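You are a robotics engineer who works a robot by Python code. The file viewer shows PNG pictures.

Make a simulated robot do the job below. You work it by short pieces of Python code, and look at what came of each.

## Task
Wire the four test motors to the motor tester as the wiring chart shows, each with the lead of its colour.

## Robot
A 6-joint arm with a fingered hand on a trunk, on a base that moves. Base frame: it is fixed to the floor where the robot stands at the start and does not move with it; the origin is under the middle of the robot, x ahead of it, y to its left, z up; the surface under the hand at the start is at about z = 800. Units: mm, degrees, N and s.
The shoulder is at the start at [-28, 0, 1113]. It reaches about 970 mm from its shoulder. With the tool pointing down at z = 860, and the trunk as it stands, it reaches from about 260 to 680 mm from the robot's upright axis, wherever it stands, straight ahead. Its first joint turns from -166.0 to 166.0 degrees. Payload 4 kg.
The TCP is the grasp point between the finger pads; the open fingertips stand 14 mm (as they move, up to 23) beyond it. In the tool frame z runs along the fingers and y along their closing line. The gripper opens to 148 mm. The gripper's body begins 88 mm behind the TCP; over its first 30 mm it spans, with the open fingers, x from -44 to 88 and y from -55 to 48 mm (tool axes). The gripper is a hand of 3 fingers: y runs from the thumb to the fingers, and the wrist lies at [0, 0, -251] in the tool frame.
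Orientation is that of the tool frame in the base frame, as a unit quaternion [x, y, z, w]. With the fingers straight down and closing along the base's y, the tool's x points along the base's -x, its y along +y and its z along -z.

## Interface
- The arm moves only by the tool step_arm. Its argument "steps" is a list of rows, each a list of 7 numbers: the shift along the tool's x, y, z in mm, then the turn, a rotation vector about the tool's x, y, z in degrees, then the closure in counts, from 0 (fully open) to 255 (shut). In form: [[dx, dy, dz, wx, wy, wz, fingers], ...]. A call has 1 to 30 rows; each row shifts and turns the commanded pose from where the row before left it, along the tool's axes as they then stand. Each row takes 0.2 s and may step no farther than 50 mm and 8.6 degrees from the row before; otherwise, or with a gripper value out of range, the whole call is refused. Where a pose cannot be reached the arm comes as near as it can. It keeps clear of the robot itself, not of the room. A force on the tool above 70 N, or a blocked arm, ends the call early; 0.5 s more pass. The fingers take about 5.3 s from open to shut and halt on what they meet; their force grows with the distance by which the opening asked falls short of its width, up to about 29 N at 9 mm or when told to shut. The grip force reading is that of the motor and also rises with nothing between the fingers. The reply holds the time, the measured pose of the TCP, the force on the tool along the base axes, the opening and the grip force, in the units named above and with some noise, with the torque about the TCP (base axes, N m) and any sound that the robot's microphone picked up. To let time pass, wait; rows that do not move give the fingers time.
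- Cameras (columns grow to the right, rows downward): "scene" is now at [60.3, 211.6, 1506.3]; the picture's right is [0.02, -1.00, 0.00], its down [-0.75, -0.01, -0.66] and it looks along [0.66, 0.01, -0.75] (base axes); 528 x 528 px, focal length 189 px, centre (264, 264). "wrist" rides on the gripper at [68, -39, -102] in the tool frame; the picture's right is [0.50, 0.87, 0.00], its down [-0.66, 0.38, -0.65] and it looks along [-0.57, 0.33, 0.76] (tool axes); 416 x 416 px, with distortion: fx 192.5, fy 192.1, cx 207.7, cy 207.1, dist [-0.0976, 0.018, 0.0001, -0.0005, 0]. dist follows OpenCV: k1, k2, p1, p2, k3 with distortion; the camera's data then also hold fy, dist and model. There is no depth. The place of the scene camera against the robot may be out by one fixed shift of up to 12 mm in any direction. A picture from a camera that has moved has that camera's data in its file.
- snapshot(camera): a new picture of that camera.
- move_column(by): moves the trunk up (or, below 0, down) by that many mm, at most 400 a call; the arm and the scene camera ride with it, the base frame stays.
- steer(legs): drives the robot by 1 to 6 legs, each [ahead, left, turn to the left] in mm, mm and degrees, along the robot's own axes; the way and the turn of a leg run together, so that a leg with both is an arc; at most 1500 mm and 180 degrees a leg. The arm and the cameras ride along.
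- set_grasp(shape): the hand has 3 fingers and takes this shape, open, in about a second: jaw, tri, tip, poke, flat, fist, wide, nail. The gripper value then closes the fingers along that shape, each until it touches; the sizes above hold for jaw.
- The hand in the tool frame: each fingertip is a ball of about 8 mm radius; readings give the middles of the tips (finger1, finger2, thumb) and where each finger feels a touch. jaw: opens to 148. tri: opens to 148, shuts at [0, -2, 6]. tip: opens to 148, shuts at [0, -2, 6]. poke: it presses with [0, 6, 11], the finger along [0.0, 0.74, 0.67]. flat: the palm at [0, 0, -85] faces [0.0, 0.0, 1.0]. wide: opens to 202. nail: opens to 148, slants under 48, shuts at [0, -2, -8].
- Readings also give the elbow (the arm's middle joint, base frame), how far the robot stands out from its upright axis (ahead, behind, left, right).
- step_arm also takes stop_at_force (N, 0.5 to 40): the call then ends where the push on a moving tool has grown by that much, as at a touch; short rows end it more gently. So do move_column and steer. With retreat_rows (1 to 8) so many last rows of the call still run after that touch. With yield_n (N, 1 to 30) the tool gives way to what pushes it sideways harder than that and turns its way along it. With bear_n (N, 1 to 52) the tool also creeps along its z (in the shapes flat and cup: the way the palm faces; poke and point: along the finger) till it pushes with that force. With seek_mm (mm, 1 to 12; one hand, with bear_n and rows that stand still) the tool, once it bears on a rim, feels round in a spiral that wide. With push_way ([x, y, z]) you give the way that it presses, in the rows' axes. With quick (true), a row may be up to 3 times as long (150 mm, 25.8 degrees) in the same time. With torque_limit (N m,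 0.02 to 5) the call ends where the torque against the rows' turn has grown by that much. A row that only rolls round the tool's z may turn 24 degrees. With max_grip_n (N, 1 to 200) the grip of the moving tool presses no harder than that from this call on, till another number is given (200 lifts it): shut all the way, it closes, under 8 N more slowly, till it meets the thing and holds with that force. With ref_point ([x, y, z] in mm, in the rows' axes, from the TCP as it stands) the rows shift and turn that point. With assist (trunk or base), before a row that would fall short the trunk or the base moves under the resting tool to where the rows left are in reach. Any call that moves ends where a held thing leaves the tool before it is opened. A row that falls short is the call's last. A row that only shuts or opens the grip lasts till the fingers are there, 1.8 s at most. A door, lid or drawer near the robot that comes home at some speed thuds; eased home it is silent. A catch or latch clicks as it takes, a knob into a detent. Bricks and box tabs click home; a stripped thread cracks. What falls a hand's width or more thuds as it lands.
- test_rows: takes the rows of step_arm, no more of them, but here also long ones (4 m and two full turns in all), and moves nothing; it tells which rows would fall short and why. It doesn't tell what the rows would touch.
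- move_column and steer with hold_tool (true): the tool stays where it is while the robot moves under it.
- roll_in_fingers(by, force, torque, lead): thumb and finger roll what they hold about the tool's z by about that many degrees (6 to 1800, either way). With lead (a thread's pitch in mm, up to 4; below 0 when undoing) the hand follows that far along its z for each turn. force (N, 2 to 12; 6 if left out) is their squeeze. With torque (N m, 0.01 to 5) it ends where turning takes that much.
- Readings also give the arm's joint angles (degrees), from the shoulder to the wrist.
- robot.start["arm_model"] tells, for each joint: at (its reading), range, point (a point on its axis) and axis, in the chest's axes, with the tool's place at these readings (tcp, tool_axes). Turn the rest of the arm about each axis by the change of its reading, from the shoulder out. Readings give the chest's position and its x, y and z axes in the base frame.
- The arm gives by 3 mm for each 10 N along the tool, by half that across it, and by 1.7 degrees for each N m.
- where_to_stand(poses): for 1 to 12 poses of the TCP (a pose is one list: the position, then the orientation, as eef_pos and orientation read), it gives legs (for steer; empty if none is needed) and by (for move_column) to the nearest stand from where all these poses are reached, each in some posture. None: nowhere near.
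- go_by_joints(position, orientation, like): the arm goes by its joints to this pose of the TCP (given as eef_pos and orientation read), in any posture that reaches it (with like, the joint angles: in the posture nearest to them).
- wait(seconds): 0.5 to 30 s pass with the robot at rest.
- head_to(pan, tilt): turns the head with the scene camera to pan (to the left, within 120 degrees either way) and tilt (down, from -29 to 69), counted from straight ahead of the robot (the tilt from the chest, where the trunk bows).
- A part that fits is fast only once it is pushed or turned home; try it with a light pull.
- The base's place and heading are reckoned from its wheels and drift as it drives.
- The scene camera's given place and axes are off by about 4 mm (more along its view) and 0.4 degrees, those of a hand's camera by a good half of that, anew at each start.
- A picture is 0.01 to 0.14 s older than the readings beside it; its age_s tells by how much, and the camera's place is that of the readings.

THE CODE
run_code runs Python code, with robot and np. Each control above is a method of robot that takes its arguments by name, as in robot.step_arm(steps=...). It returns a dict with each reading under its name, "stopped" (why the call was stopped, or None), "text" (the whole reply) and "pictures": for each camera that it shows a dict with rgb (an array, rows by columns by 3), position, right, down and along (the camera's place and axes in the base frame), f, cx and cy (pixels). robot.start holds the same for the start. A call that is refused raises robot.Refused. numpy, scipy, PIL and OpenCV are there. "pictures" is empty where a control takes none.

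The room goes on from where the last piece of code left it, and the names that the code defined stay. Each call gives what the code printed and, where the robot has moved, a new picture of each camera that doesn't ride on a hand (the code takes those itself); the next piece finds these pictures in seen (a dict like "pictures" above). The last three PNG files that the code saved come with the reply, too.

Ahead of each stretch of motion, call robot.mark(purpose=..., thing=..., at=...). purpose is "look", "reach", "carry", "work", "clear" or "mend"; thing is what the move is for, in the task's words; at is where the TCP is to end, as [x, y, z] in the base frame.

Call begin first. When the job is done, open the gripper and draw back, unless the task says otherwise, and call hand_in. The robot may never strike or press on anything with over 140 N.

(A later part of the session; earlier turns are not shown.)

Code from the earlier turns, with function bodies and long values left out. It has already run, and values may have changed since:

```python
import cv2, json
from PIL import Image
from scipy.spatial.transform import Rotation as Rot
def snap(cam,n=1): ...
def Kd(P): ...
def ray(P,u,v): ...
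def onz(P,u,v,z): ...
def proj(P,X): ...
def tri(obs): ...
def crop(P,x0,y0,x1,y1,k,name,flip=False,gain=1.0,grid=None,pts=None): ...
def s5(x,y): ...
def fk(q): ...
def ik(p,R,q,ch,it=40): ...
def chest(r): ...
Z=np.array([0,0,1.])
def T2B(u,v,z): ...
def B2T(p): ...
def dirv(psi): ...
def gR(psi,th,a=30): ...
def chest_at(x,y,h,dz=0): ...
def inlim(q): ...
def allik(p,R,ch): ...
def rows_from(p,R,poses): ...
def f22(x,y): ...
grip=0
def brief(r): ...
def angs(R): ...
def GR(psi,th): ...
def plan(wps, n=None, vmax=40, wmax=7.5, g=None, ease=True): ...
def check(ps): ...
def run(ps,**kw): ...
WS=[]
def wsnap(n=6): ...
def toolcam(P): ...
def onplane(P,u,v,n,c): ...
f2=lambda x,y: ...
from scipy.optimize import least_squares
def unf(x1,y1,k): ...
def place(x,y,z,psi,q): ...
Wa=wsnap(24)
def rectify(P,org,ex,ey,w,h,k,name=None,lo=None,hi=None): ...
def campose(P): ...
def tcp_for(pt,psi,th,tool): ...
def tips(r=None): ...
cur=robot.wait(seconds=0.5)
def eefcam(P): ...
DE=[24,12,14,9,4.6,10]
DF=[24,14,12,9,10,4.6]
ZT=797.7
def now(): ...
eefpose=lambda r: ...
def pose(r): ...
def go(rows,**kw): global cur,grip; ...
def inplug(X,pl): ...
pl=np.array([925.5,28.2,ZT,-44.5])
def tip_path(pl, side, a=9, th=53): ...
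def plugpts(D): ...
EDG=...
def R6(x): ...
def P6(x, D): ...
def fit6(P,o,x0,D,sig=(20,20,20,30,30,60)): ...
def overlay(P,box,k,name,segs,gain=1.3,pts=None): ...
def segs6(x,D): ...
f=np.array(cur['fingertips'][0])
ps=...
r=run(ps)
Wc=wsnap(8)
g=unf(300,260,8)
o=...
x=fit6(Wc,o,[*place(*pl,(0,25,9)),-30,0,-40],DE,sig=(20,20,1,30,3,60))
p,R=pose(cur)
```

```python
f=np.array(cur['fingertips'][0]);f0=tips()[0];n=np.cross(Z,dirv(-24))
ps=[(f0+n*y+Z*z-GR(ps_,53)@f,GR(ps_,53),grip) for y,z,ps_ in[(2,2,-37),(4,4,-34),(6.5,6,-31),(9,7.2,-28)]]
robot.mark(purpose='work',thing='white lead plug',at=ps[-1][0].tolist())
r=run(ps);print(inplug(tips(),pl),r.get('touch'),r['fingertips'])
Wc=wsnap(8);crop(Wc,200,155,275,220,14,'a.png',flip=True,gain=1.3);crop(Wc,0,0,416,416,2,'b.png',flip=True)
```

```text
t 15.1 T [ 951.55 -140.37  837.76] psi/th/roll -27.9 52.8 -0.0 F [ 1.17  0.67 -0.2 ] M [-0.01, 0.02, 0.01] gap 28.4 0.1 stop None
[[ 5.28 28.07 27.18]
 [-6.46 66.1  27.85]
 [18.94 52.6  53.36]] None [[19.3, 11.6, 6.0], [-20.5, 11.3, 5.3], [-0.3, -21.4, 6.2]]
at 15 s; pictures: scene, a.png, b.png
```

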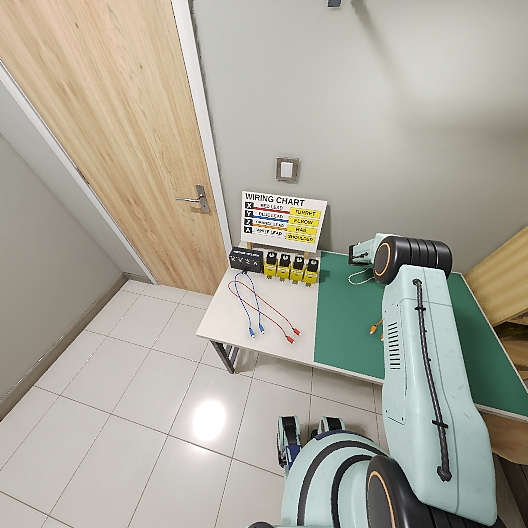

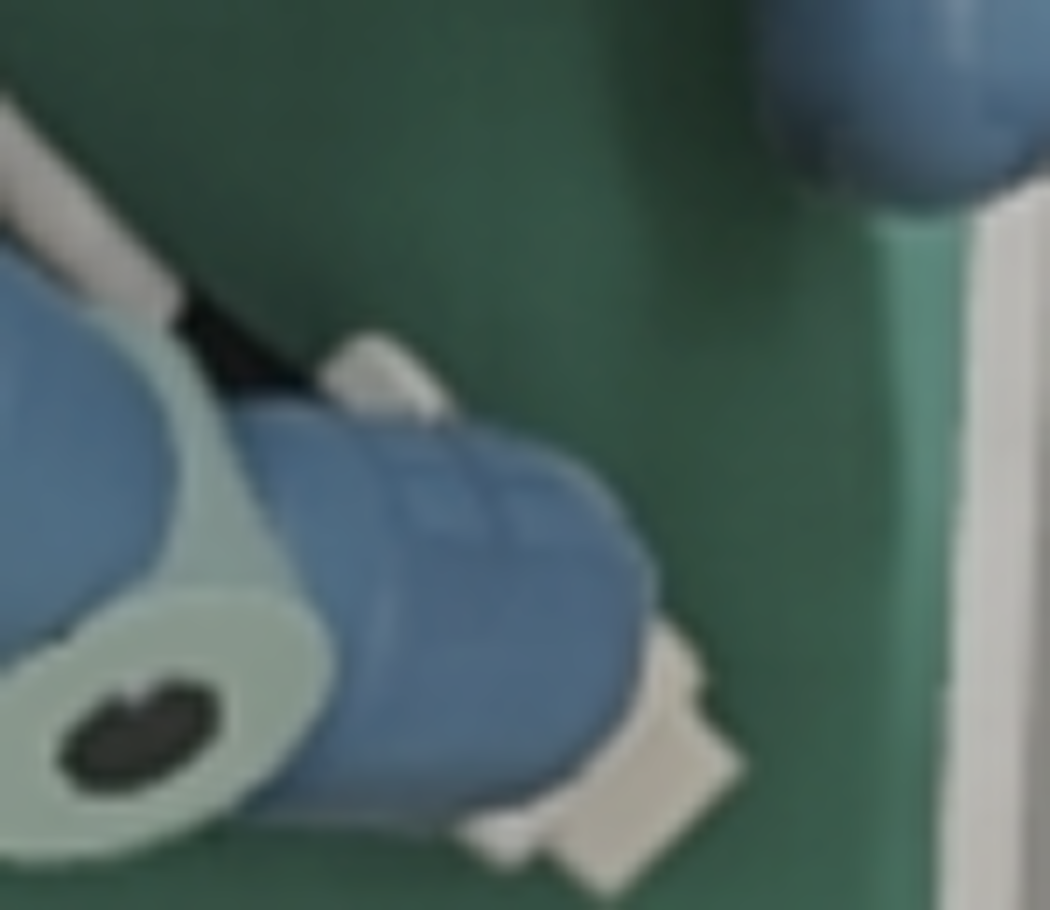

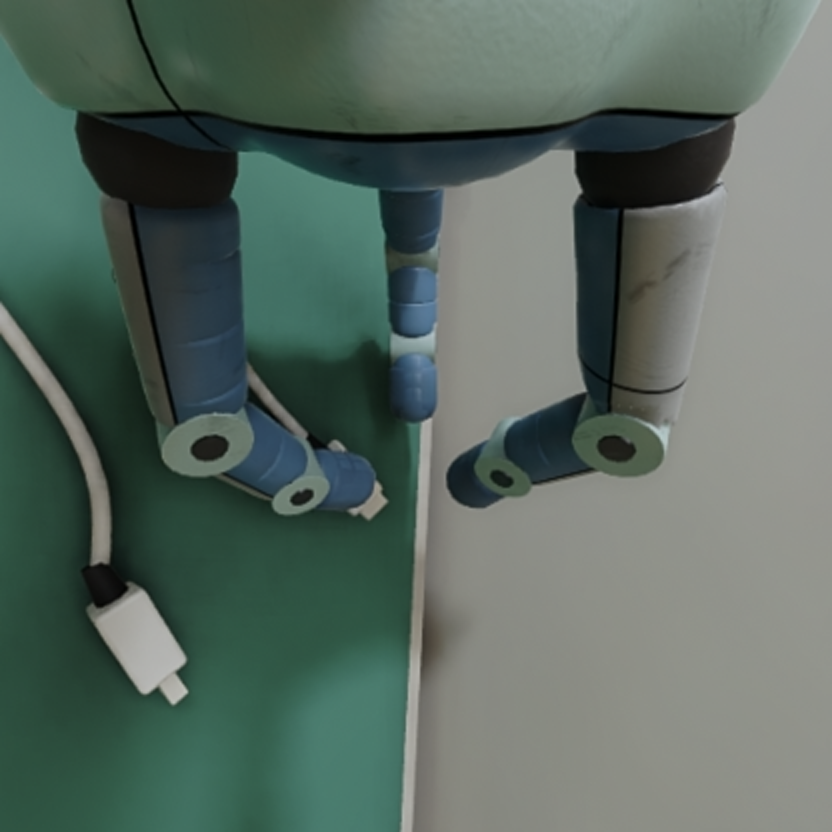

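```python
g=unf(275,220,14);o={k:g(*v) for k,v in {'tRL':(372,322),'mR':(748,765),'nR':(612,903),'bFR':(508,876),'rel':(165,318)}.items()}
x=fit6(Wc,o,[*x[:2],ZT+9.5,-25,0,-45],DE,sig=(20,20,0.7,30,2,60));print(inplug(x[:3],pl))
print('tips in plug frame',(tips()-x[:3])@R6(x))
overlay(Wc,(200,150,275,215),14,'a.png',segs6(x,DE))
```

```text
fit [945.39  50.63 807.32 -23.09   2.02 -62.28] sd [0.41 0.23 0.65 0.63 0.92 2.19] maxres 0.9531839181137514
[-1.54 29.94  9.62]
tips in plug frame [[  5.05 -17.68   4.51]
 [  7.96   0.1   40.01]
 [ 25.78 -33.21  32.84]]
at 15 s; pictures: a.png
```

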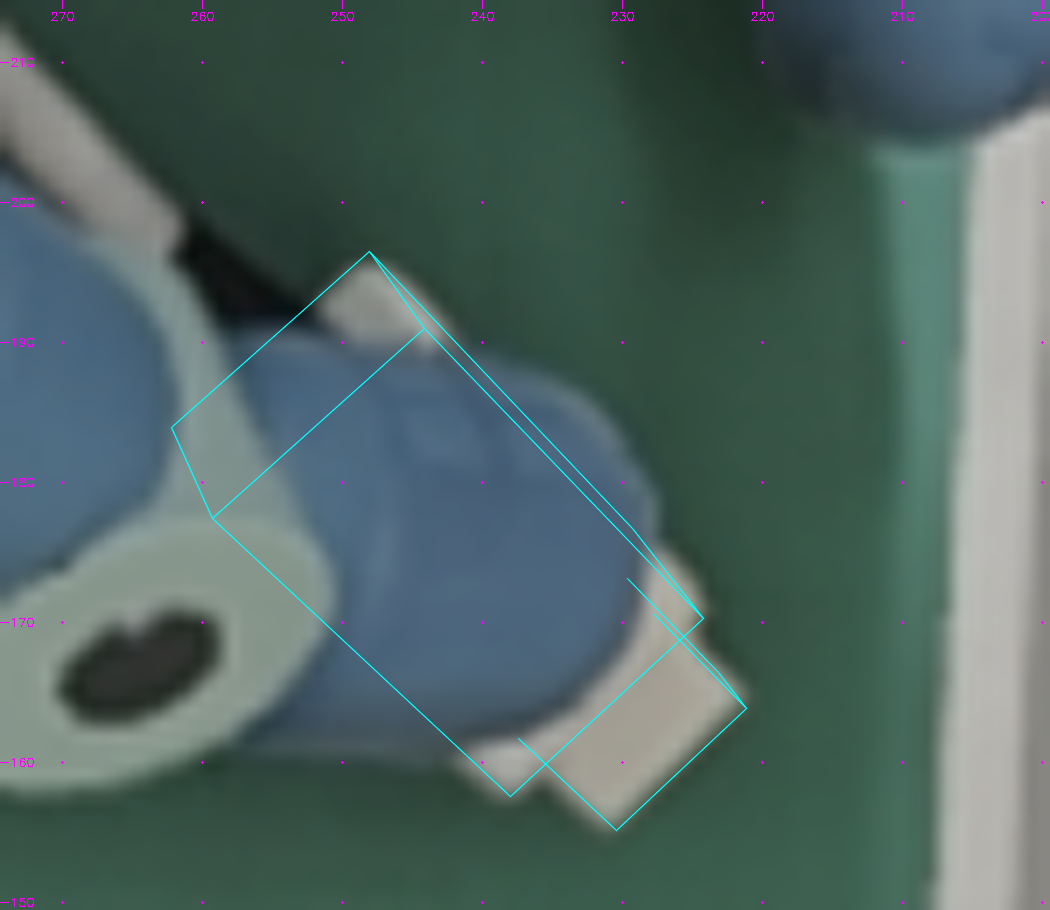

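```python
def wait(s):
    global cur
    r=robot.wait(seconds=s);r['cp']=now();cur=r;return r
wait(1.5);Wd=wsnap(8)
overlay(Wd,(200,150,275,215),14,'a.png',segs6(x,DE))
```

```text
at 17 s; pictures: scene, a.png
```

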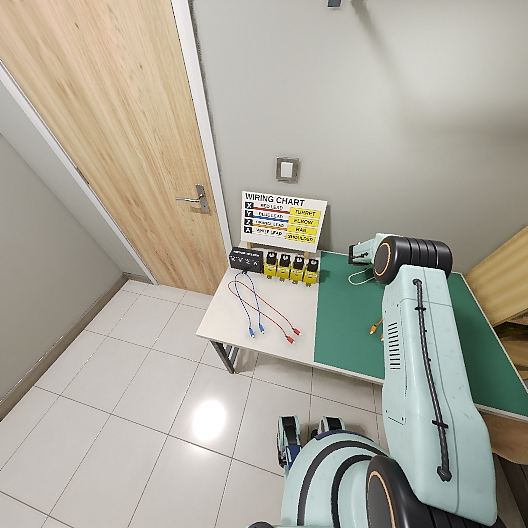

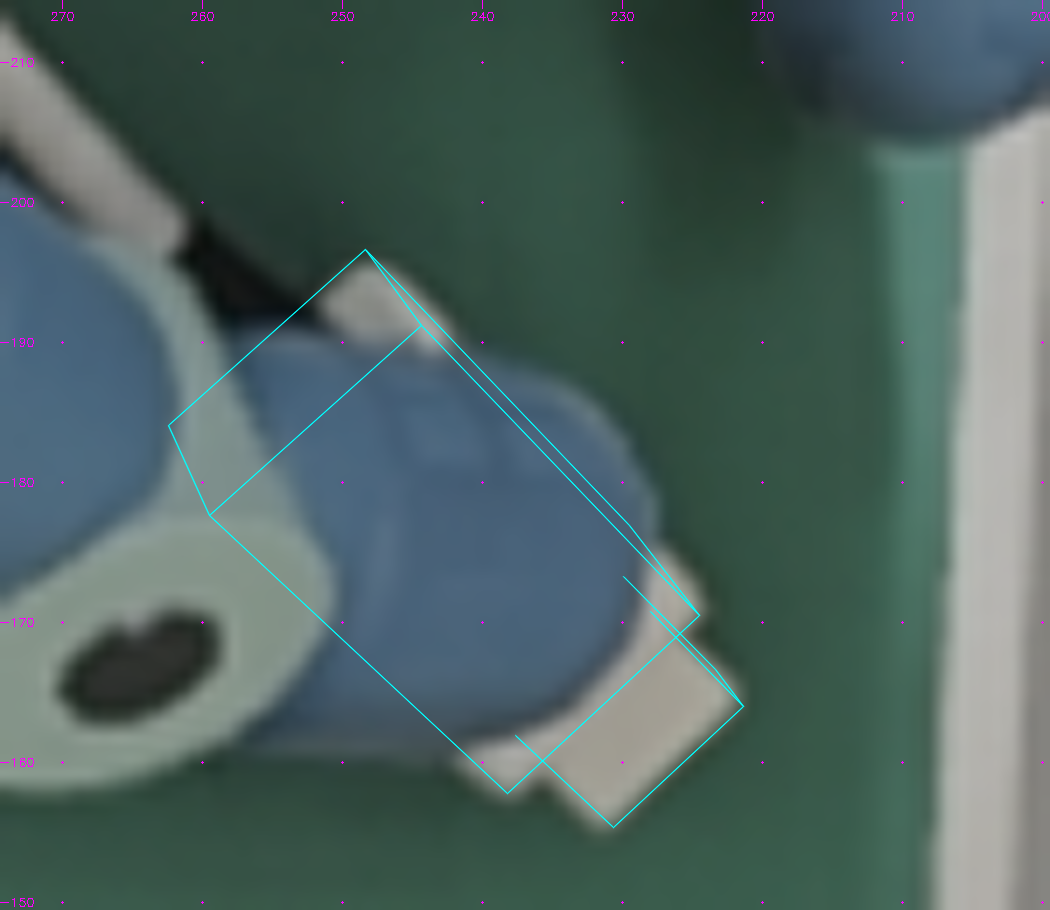

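```python
f=np.array(cur['fingertips'][0]);pl=np.array([x[0],x[1],ZT,-23.])
ps=[(place(*pl,(a,y,z))-GR(ps_,53)@f,GR(ps_,53),grip) for a,y,z,ps_ in[(7,-1,27.5,-26),(9,2,26.5,-24),(9,4,24.5,-23),(9,6,22.5,-23),(9,7,20.7,-23)]]
robot.mark(purpose='work',thing='white lead plug',at=ps[-1][0].tolist())
r=run(ps,stop_at_force=5);print(inplug(tips(),pl),r.get('touch'),r['fingertips'])
Wc=wsnap(8);overlay(Wc,(200,150,275,215),14,'a.png',segs6([*place(*pl,(0,3.6,6.5)),-23,0,0],DF));crop(Wc,0,0,416,416,2,'b.png',flip=True)
```

```text
t 18.2 T [ 959.29 -132.26  831.87] psi/th/roll -23.2 53.2 0.5 F [0.22 0.06 1.8 ] M [-0.07, 0.01, -0.03] gap 28.6 0.0 stop None
[[10.42  6.89 22.86]
 [ 8.77 46.29 21.78]
 [29.   26.22 47.58]] [[21.9, 17.6, 11.7], None, None] [[18.9, 9.6, 6.3], [-20.5, 11.3, 5.3], [-0.3, -21.4, 6.2]]
at 19 s; pictures: scene, a.png, b.png
```

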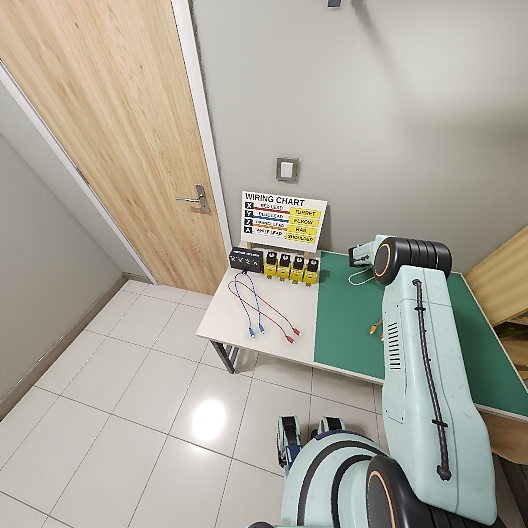

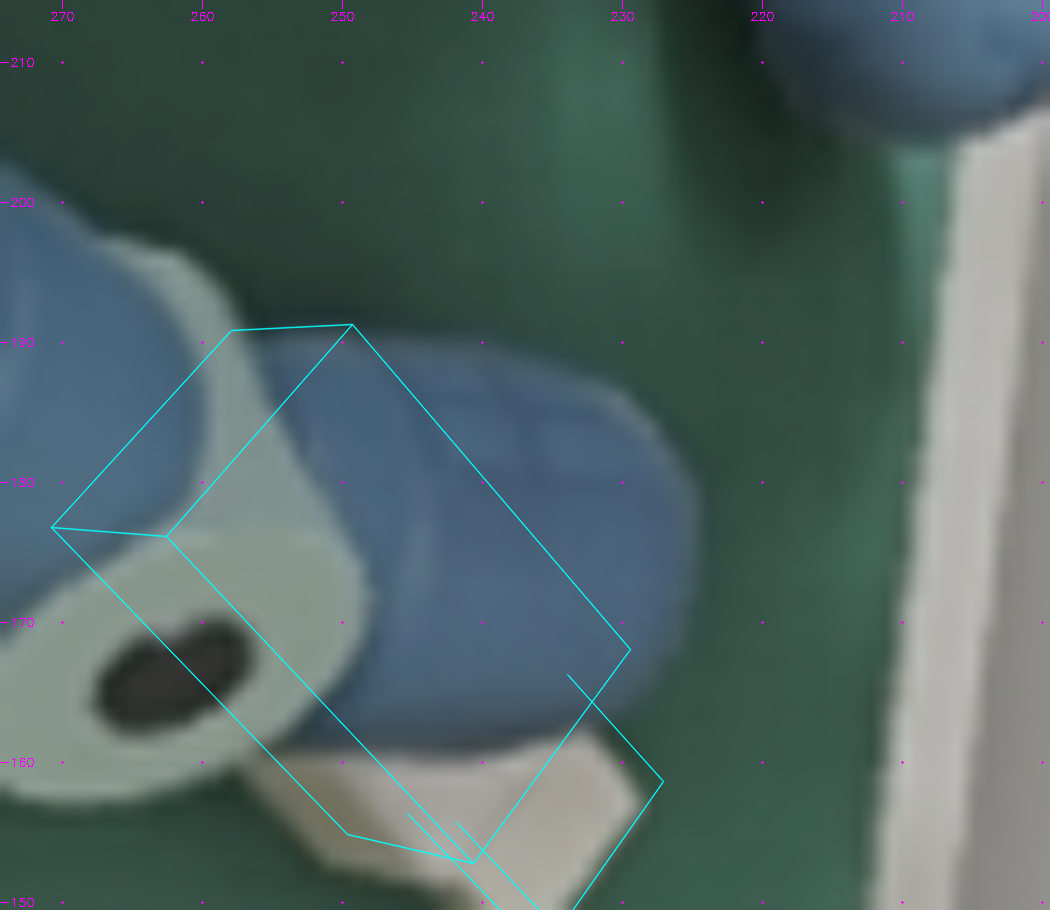

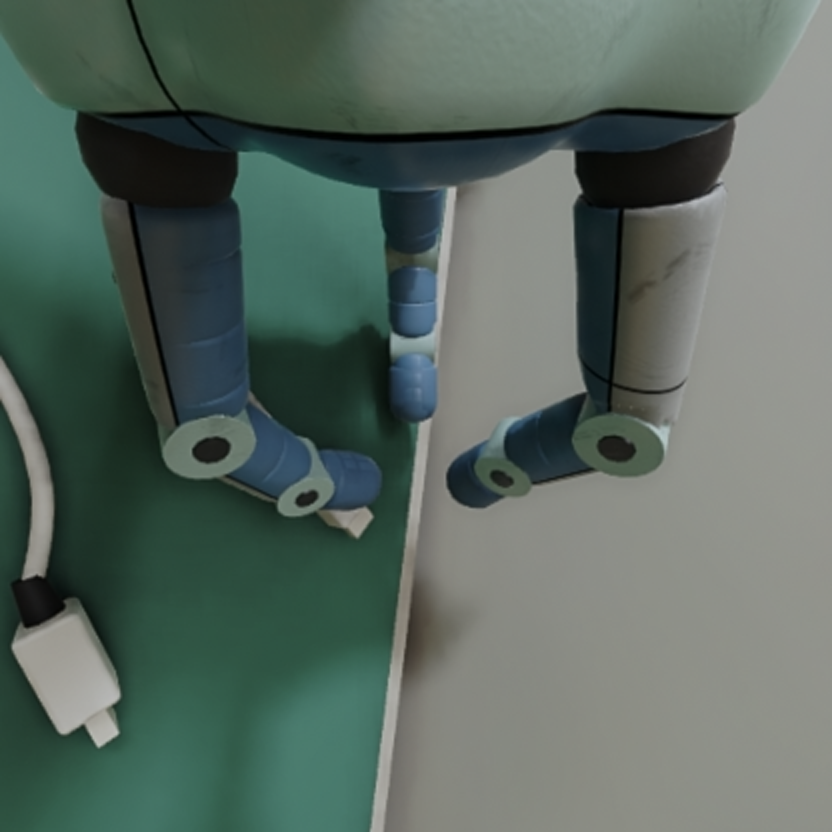

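```python
pl=np.array([*place(*pl,(0,2,0)),-23.]);fm=np.array([0,11,5.5])
ps=[(place(*pl,(a,y,z))-GR(-23,53)@fm,GR(-23,53),grip) for a,y,z in[(9,23,26),(8,17,27),(7,9,26),(6,2,23),(6,0,19)]]
robot.mark(purpose='reach',thing='white lead plug',at=(ps[-1][0]-8*Z).tolist())
r=run(ps);print(inplug(tips(),pl),r.get('touch'),r['fingertips'])
Wc=wsnap(8);overlay(Wc,(190,150,275,235),12,'a.png',segs6([*place(*pl,(0,0,6.5)),-23,0,0],DF));crop(Wc,0,0,416,416,2,'b.png',flip=True)
```

```text
t 20.1 T [ 943.42 -149.74  828.5 ] psi/th/roll -22.6 52.8 -0.3 F [-0.35  0.28  0.3 ] M [0.01, -0.01, -0.01] gap 28.7 0.0 stop None
[[  5.95 -19.79  17.23]
 [  5.5   21.    18.7 ]
 [ 26.11   0.81  44.11]] None [[20.3, 12.2, 6.2], [-20.5, 11.3, 5.3], [-0.3, -21.4, 6.2]]
at 20 s; pictures: scene, a.png, b.png
```

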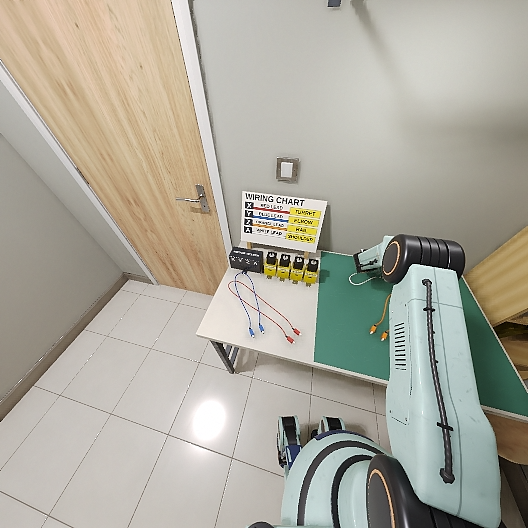

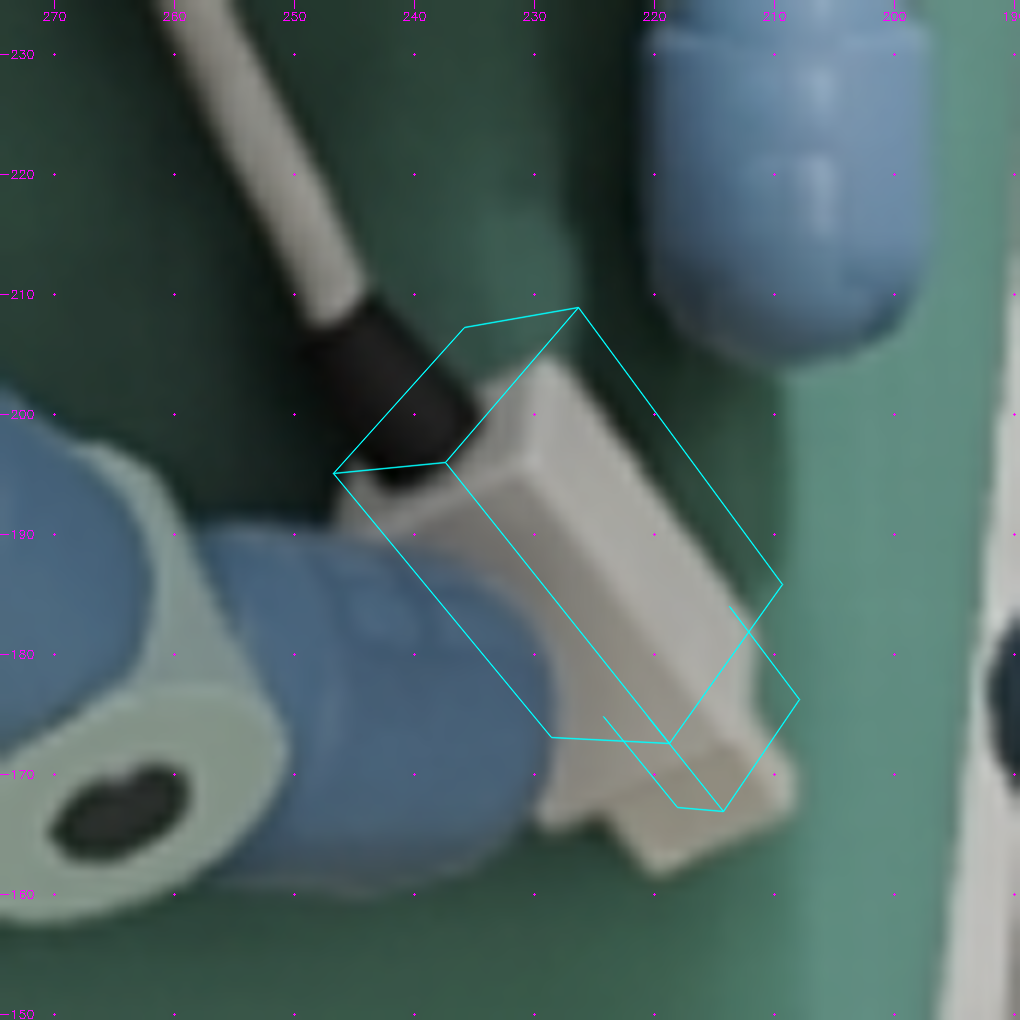

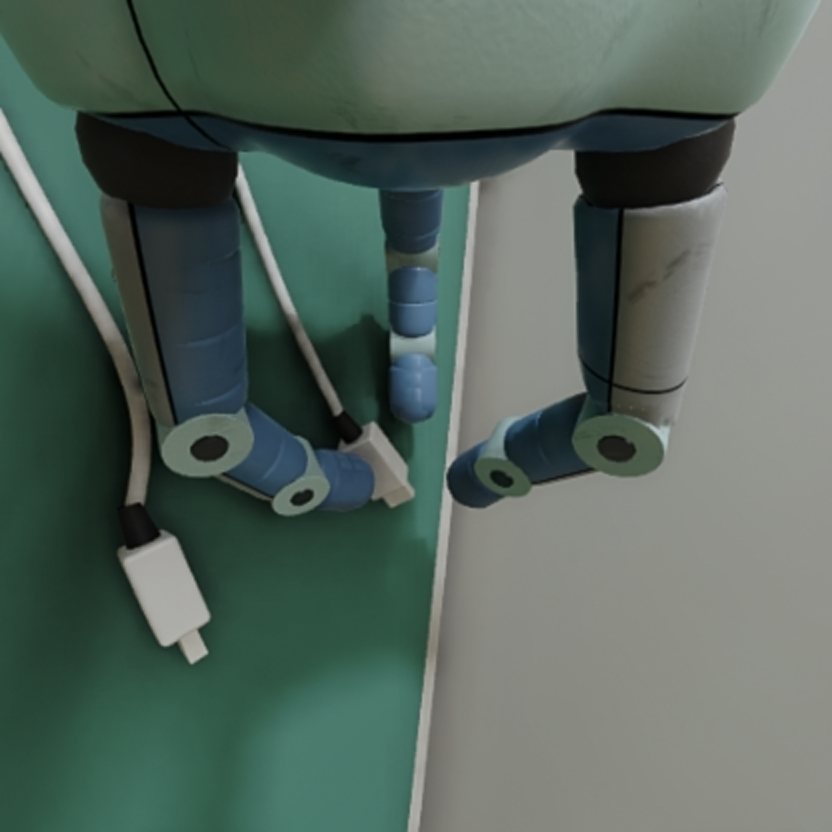

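```python
g=unf(275,235,12);o={k:g(*v) for k,v in {'tRL':(548,350),'tRR':(530,462),'tFL':(765,625),'mR':(797,815),'nR':(660,882),'bFR':(548,835),'rel':(340,310)}.items()}
x=fit6(Wc,o,[*x[:2],ZT+9.5,-25,0,-25],DE,sig=(20,20,1,30,2,60));print(inplug(x[:3],pl))
overlay(Wc,(190,150,275,235),12,'a.png',segs6(x,DE))
A=[rectify(P,np.array([1000,170,ZT+3]),-np.array([0,1,0.]),-np.array([1,0,0.]),230,230,2.2) for P in(Wa,WS[-4],WS[-2],Wc)]
Image.fromarray(np.vstack([np.hstack(A[:2]),np.hstack(A[2:])])).save('b.png')
Sb=snap('scene',6);crop(Sb,330,240,400,300,14,'c.png',grid=10)
```

```text
fit [943.83  47.2  808.64 -23.61   0.77 -33.22] sd [0.55 0.32 0.8  0.56 0.73 1.33] maxres 0.7394615922736136
[-0.09 -5.77 10.94]
at 20 s; pictures: a.png, b.png, c.png
```

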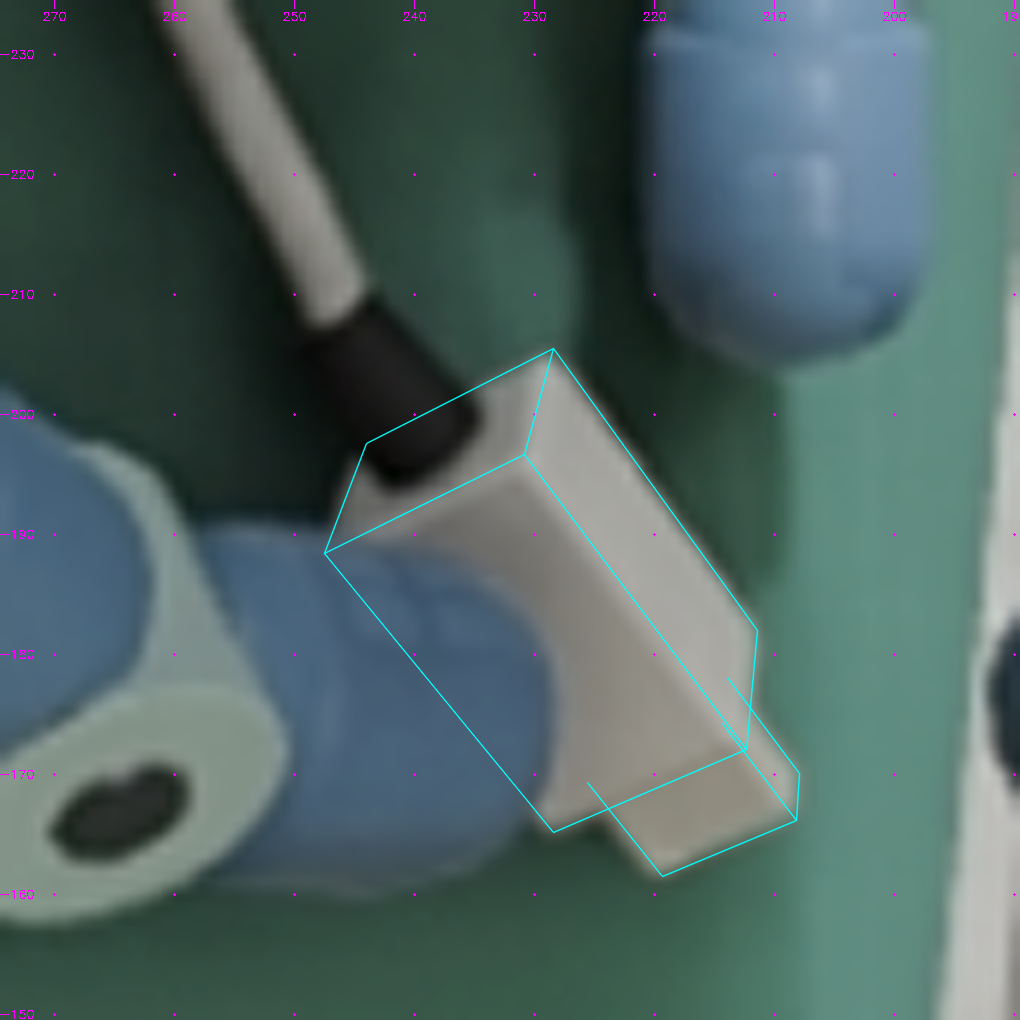

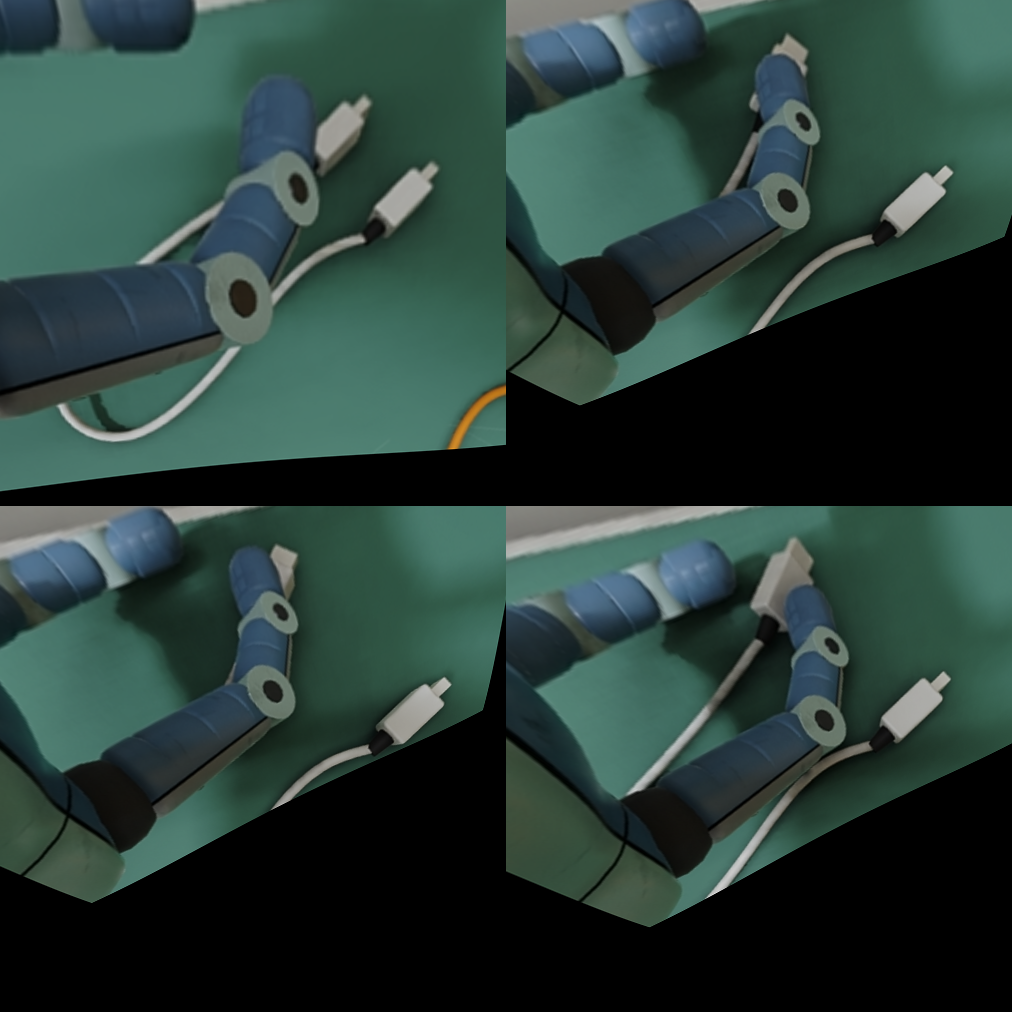

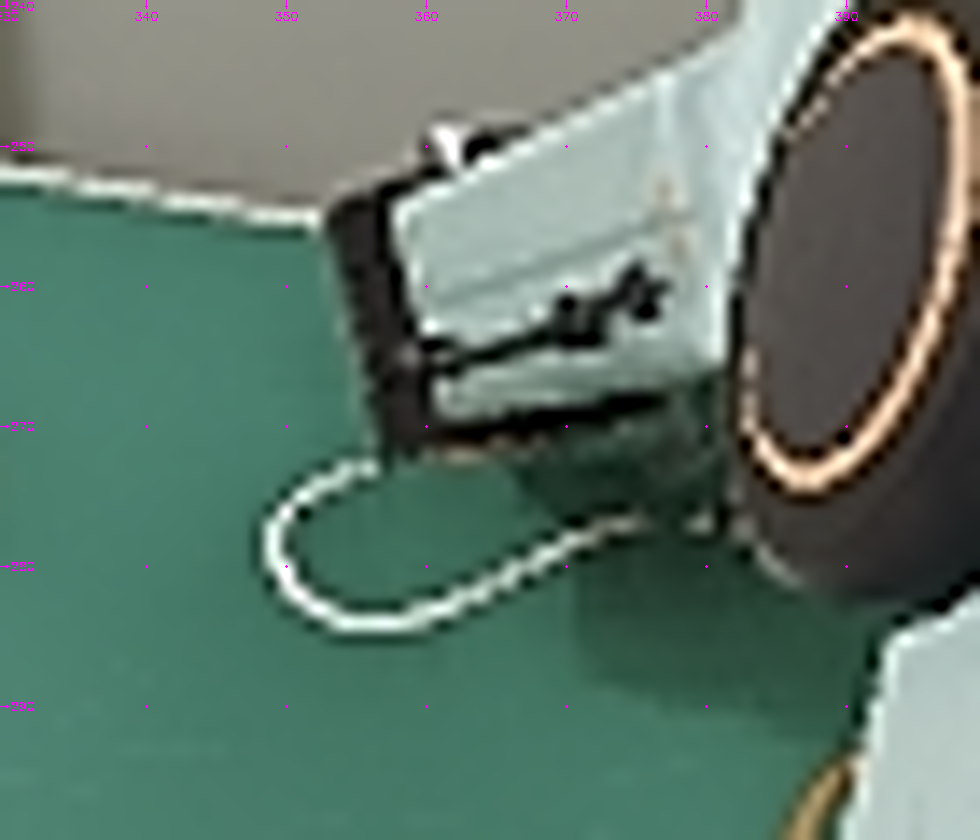

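```python
ZT=800.3;ZC=799.0   # table height for the fingers / as the camera sees it
pl=np.array([*place(x[0],x[1],ZT,-23.6,(0,-4.8,0)),-23.6])
def fpos(c):
    r=(148*(1-c/255)+16)/2;return np.array([[.866*r,.5*r,5.6],[-.866*r,.5*r,5.6],[0,-r,6]])
print(inplug(tips(),pl))
fL=fpos(227)[1];R=GR(-23.6,53)
ps=[(place(*pl,(6,y,z))-R@fL,R,227) for y,z in[(24,23),(19,29),(11,31),(4,30),(1.5,27.5)]]
robot.mark(purpose='mend',thing='white lead plug',at=ps[-1][0].tolist())
r=run(ps);print(inplug(tips(),pl),r.get('touch'),r['fingertips'])
Wc=wsnap(8);overlay(Wc,(180,155,265,240),12,'a.png',segs6([*pl[:2],ZC+7,pl[3],0,0],DE));crop(Wc,0,0,416,416,2,'b.png',flip=True)
```

```text
[[ 6.19 -9.15 14.63]
 [ 5.31 31.63 16.1 ]
 [26.13 11.66 41.51]]
t 21.7 T [ 926.96 -167.33  838.49] psi/th/roll -23.6 53.1 -0.1 F [-0.4  -0.43 -0.1 ] M [-0.02, 0.02, 0.01] gap 16.3 0.1 stop None
[[  4.34 -26.85  27.99]
 [  5.02   1.45  28.41]
 [ 19.97 -12.99  46.8 ]] None [[14.1, 8.6, 5.5], [-14.2, 7.9, 5.8], [0.2, -15.8, 6.7]]
at 22 s; pictures: scene, a.png, b.png
```

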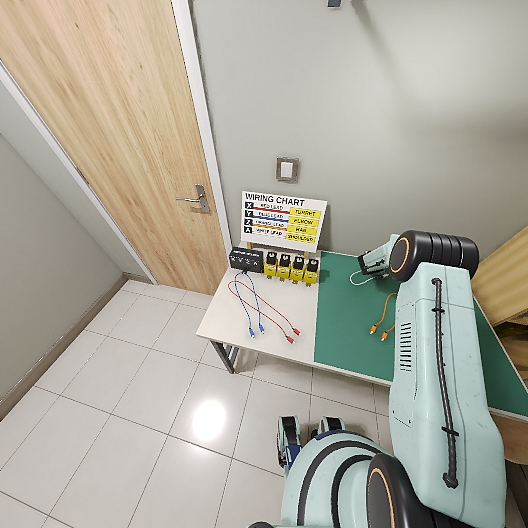

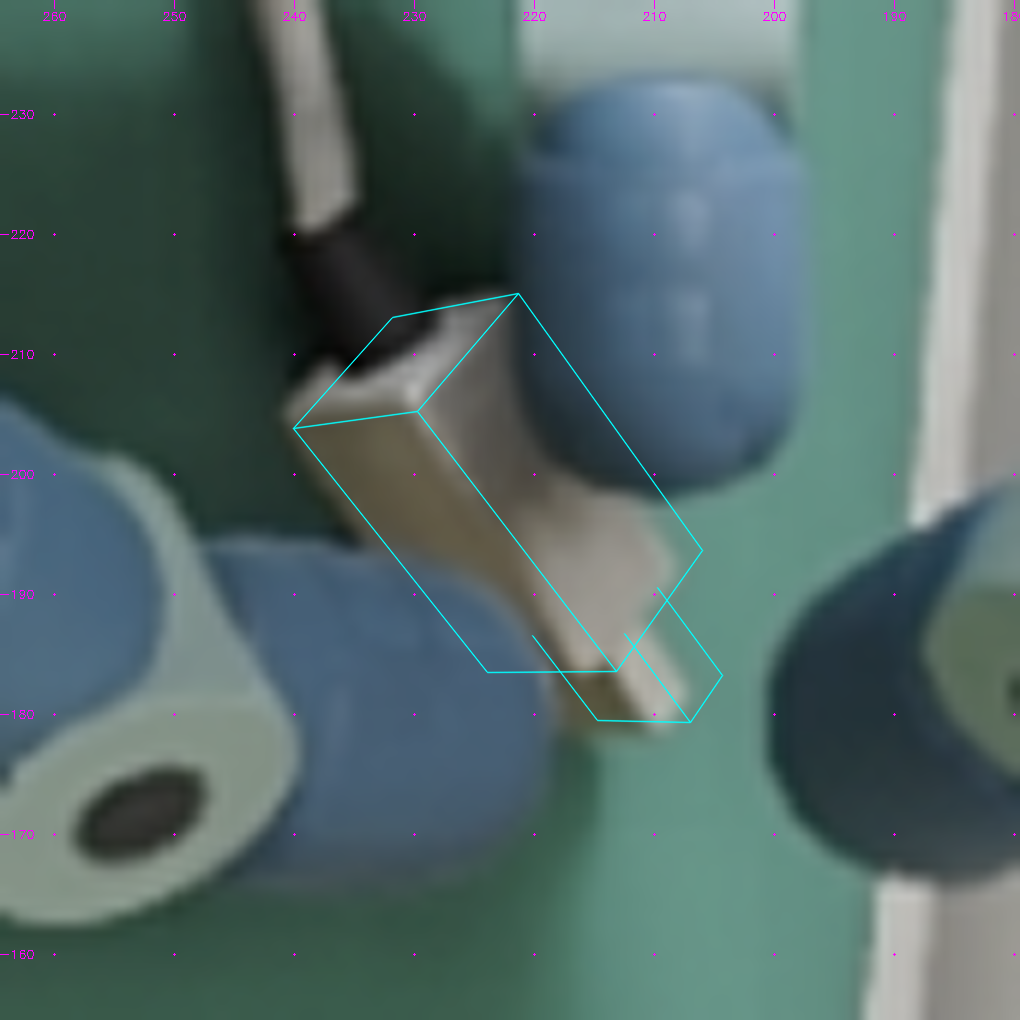

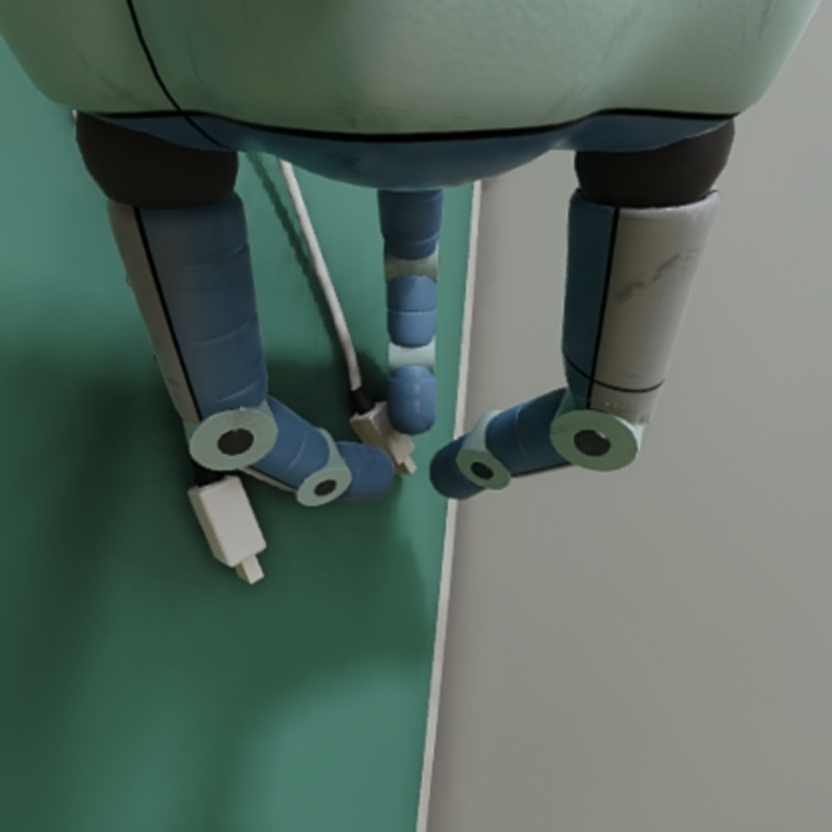

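```python
g=unf(265,240,12);o={k:g(*v) for k,v in {'tRR':(410,405),'bRR':(280,412),'tFL':(682,565),'mL':(692,695),'mR':(662,740),'rel':(328,222)}.items()}
x=fit6(Wc,o,[*pl[:2],ZC+7,-24,0,0],DE,sig=(20,20,.3,30,.3,.3));pl=np.array([x[0],x[1],ZT,x[3]])
fL=np.array(cur['fingertips'][1]);R=GR(pl[3],53)
ps=[(place(*pl,(6,1.5,z))-R@fL,R,227) for z in(26,24,22.5,21,20,19,18)]
robot.mark(purpose='work',thing='white lead plug',at=ps[-1][0].tolist())
r=run(ps,stop_at_force=2.5);print(inplug(tips(),pl),r.get('touch'),r['fingertips']);p,R=pose(cur);print(inplug(p+R@fL,pl));print(r['text'][:300])
Wc=wsnap(8);overlay(Wc,(180,155,265,240),12,'a.png',segs6([*pl[:2],ZC+7,pl[3],0,0],DE))
```

```text
fit [941.3   43.29 805.96 -28.87   0.2    0.01] sd [0.27 0.2  0.29 0.51 0.28 0.3 ] maxres 0.9207320697996408
t 23.1 T [ 926.52 -166.57  833.96] psi/th/roll -28.7 53.3 -0.2 F [0.14 0.17 1.4 ] M [0.0, -0.01, -0.04] gap 15.6 0.1 stop stopped in row 5: the force on the tool changed by as much as was asked; the commanded pose now lies on the row's line, as far along as the tool got
[[  5.51 -26.15  23.42]
 [  6.65   2.15  24.49]
 [ 21.03 -12.28  42.31]] [None, [-16.6, 13.2, 10.1], None] [[14.1, 8.6, 5.5], [-14.2, 7.1, 5.9], [0.2, -15.8, 6.7]]
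[ 6.09  2.15 23.91]
time_s: 23.1
eef_pos: [941.0, 29.7, 834.5]
orientation: [-0.455, 0.77, -0.384, 0.23]
force: [0.1, 0.2, 1.4]
moment: [0.0, -0.01, -0.04]
finger_gap: 15.6
finger_force: 0.1
shape: jaw
fingertips: [[14.1, 8.6, 5.5], [-14.2, 7.1, 5.9], [0.2, -15.8, 6.7]]
touch: [-, [-16.6, 13.2, 10.1], -]
joint angles:
at 23 s; pictures: scene, a.png
```

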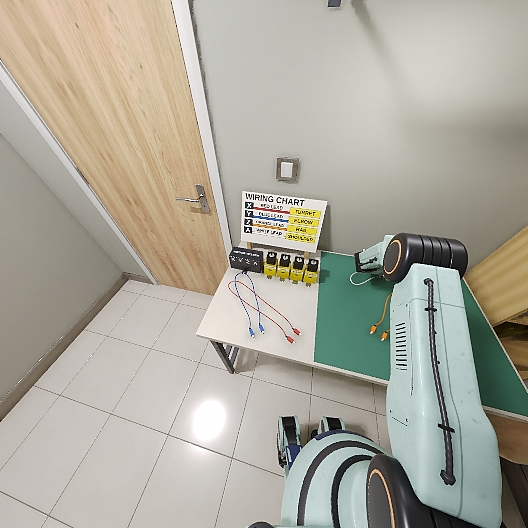

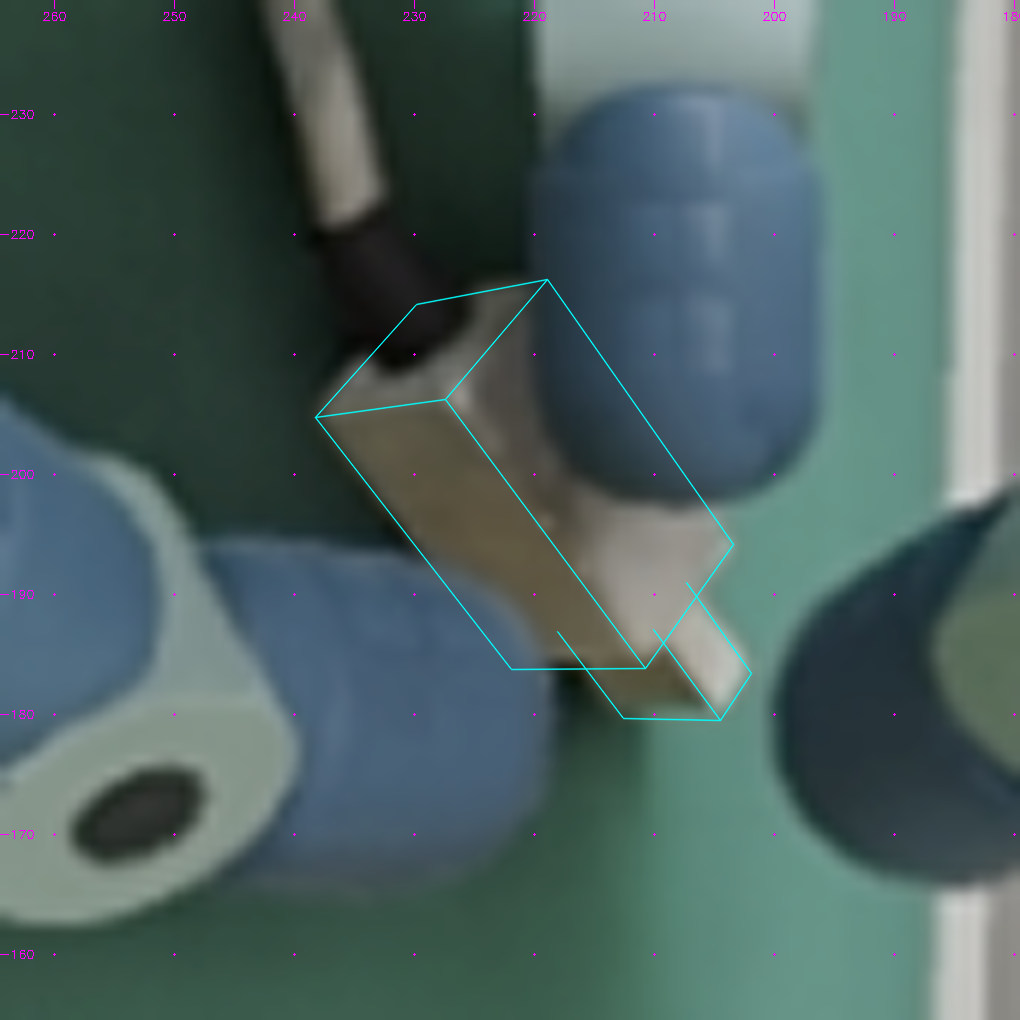

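```python
def rel(pts,psi,g=None,**kw):
    p,R=pose(cur);d=dirv(psi);n=np.cross(Z,d)
    return run([(p+q[0]*d+q[1]*n+q[2]*Z,R,(q[3] if len(q)>3 else (grip if g is None else g))) for q in pts],**kw)
ROLL=[(0,1.5,-1),(0,4.5,-.7),(0,8.4,-.3),(0,12.6,-.7),(0,16.2,-1.5),(0,19,-2.6),(0,21.3,-4),(0,23.2,-5.5),(0,24.7,-7)]
robot.mark(purpose='work',thing='white lead plug',at=(pose(cur)[0]+24.7*np.cross(Z,dirv(pl[3]))-7*Z).tolist())
r=rel(ROLL,pl[3]);print(inplug(tips(),pl),r.get('touch'),r['fingertips'])
Wc=wsnap(8);overlay(Wc,(180,155,265,240),12,'a.png',segs6([*place(*pl,(0,13,0))[:2],ZC+6,pl[3],0,0],DF))
```

```text
t 25.4 T [ 943.41 -148.24  825.11] psi/th/roll -29.0 53.0 0.0 F [-0.69 -0.36  0.9 ] M [0.0, 0.03, 0.0] gap 16.0 0.1 stop None
[[ 7.81 -0.77 15.8 ]
 [ 6.95 27.23 14.59]
 [21.85 12.61 33.41]] [[8.3, 10.0, 9.6], None, None] [[13.6, 6.7, 6.1], [-14.4, 8.2, 6.1], [0.2, -15.8, 6.7]]
at 26 s; pictures: scene, a.png
```

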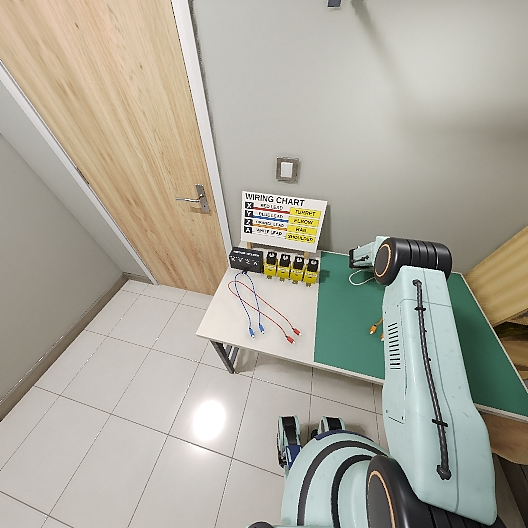

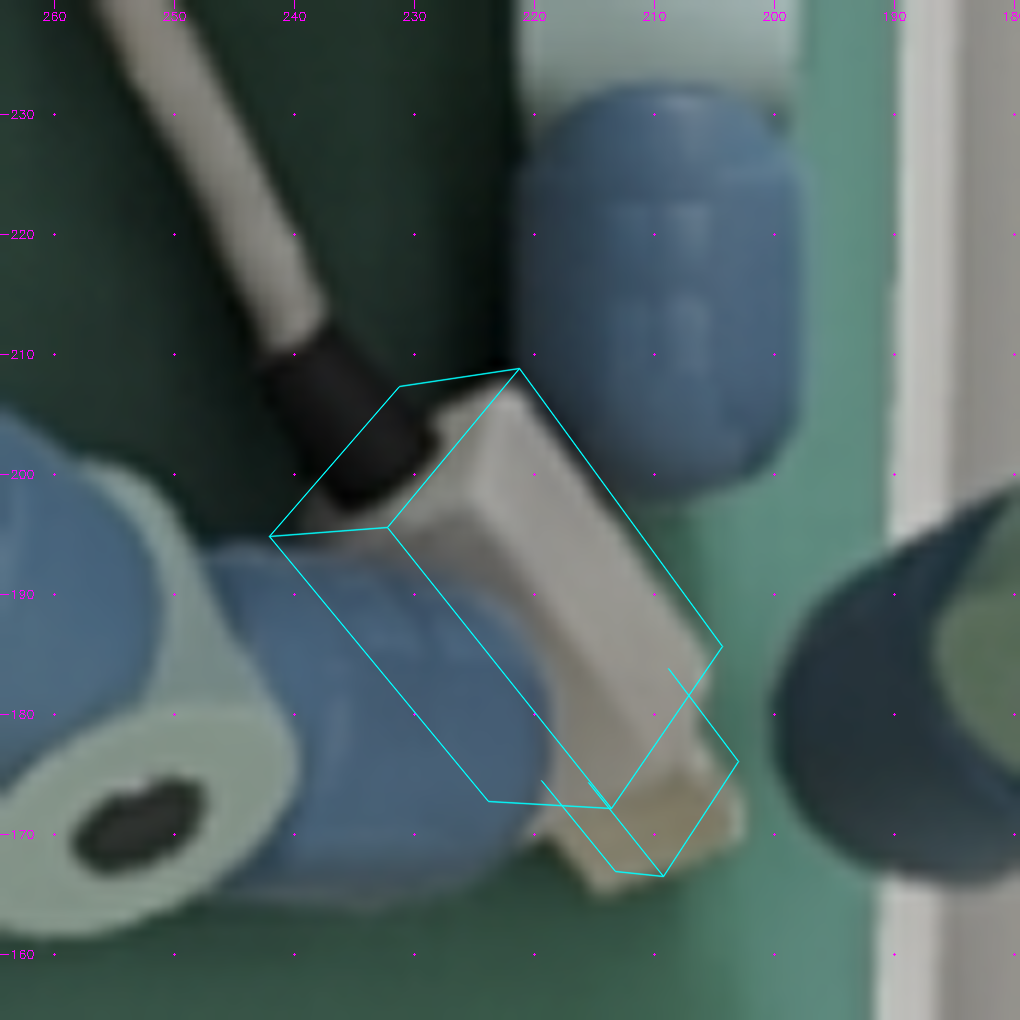

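```python
g=unf(265,240,12);o={k:g(*v) for k,v in {'tRL':(508,376),'tRR':(475,493),'tFL':(722,668),'mR':(742,847),'nR':(603,900),'rel':(290,342)}.items()}
x=fit6(Wc,o,[*pl[:2],ZC+9,-29,0,-25],DE,sig=(30,30,.7,30,1,60));print(inplug(x[:3],pl));print('tips in plug frame',(tips()-x[:3])@R6(x))
ph=np.radians(-x[5]);back=7*np.sin(ph)-6*np.cos(ph)+6
pl=np.array([*place(x[0],x[1],ZT,x[3],(0,-back,0)),x[3]]);print(inplug(tips(),pl))
fL=fpos(227)[1];R=GR(pl[3],53);y0=inplug(tips(),pl)[1,1]
ps=[(place(*pl,(5,y,z))-R@fL,R,227) for y,z in[(y0-2,20),(y0-7,26),(6,29),(0,29),(-1.5,27.5)]]
robot.mark(purpose='mend',thing='white lead plug',at=ps[-1][0].tolist())
r=run(ps);print(inplug(tips(),pl),r.get('touch'),r['fingertips'])
Wc=wsnap(8);overlay(Wc,(180,155,265,240),12,'a.png',segs6([*pl[:2],ZC+7,pl[3],0,0],DE))
```

```text
fit [945.67  52.35 808.32 -29.7    0.32 -27.42] sd [0.48 0.24 0.61 0.52 0.58 1.45] maxres 0.7713432875181638
[-0.54 10.06  8.02]
tips in plug frame [[  8.47 -13.11   2.02]
 [  7.21  12.29  13.82]
 [ 22.21  -9.19  23.98]]
[[ 8.52 -6.81 15.8 ]
 [ 7.25 21.18 14.59]
 [22.35  6.78 33.41]]
t 27.1 T [ 925.82 -165.36  838.03] psi/th/roll -29.5 53.1 0.0 F [-0.87 -0.22 -0.2 ] M [-0.01, 0.05, -0.02] gap 16.3 0.0 stop None
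[[  6.27 -32.1   26.87]
 [  5.67  -3.3   27.5 ]
 [ 20.6  -17.85  46.34]] None [[14.4, 8.4, 6.9], [-14.4, 8.2, 6.1], [0.2, -15.8, 6.7]]
at 27 s; pictures: scene, a.png
```

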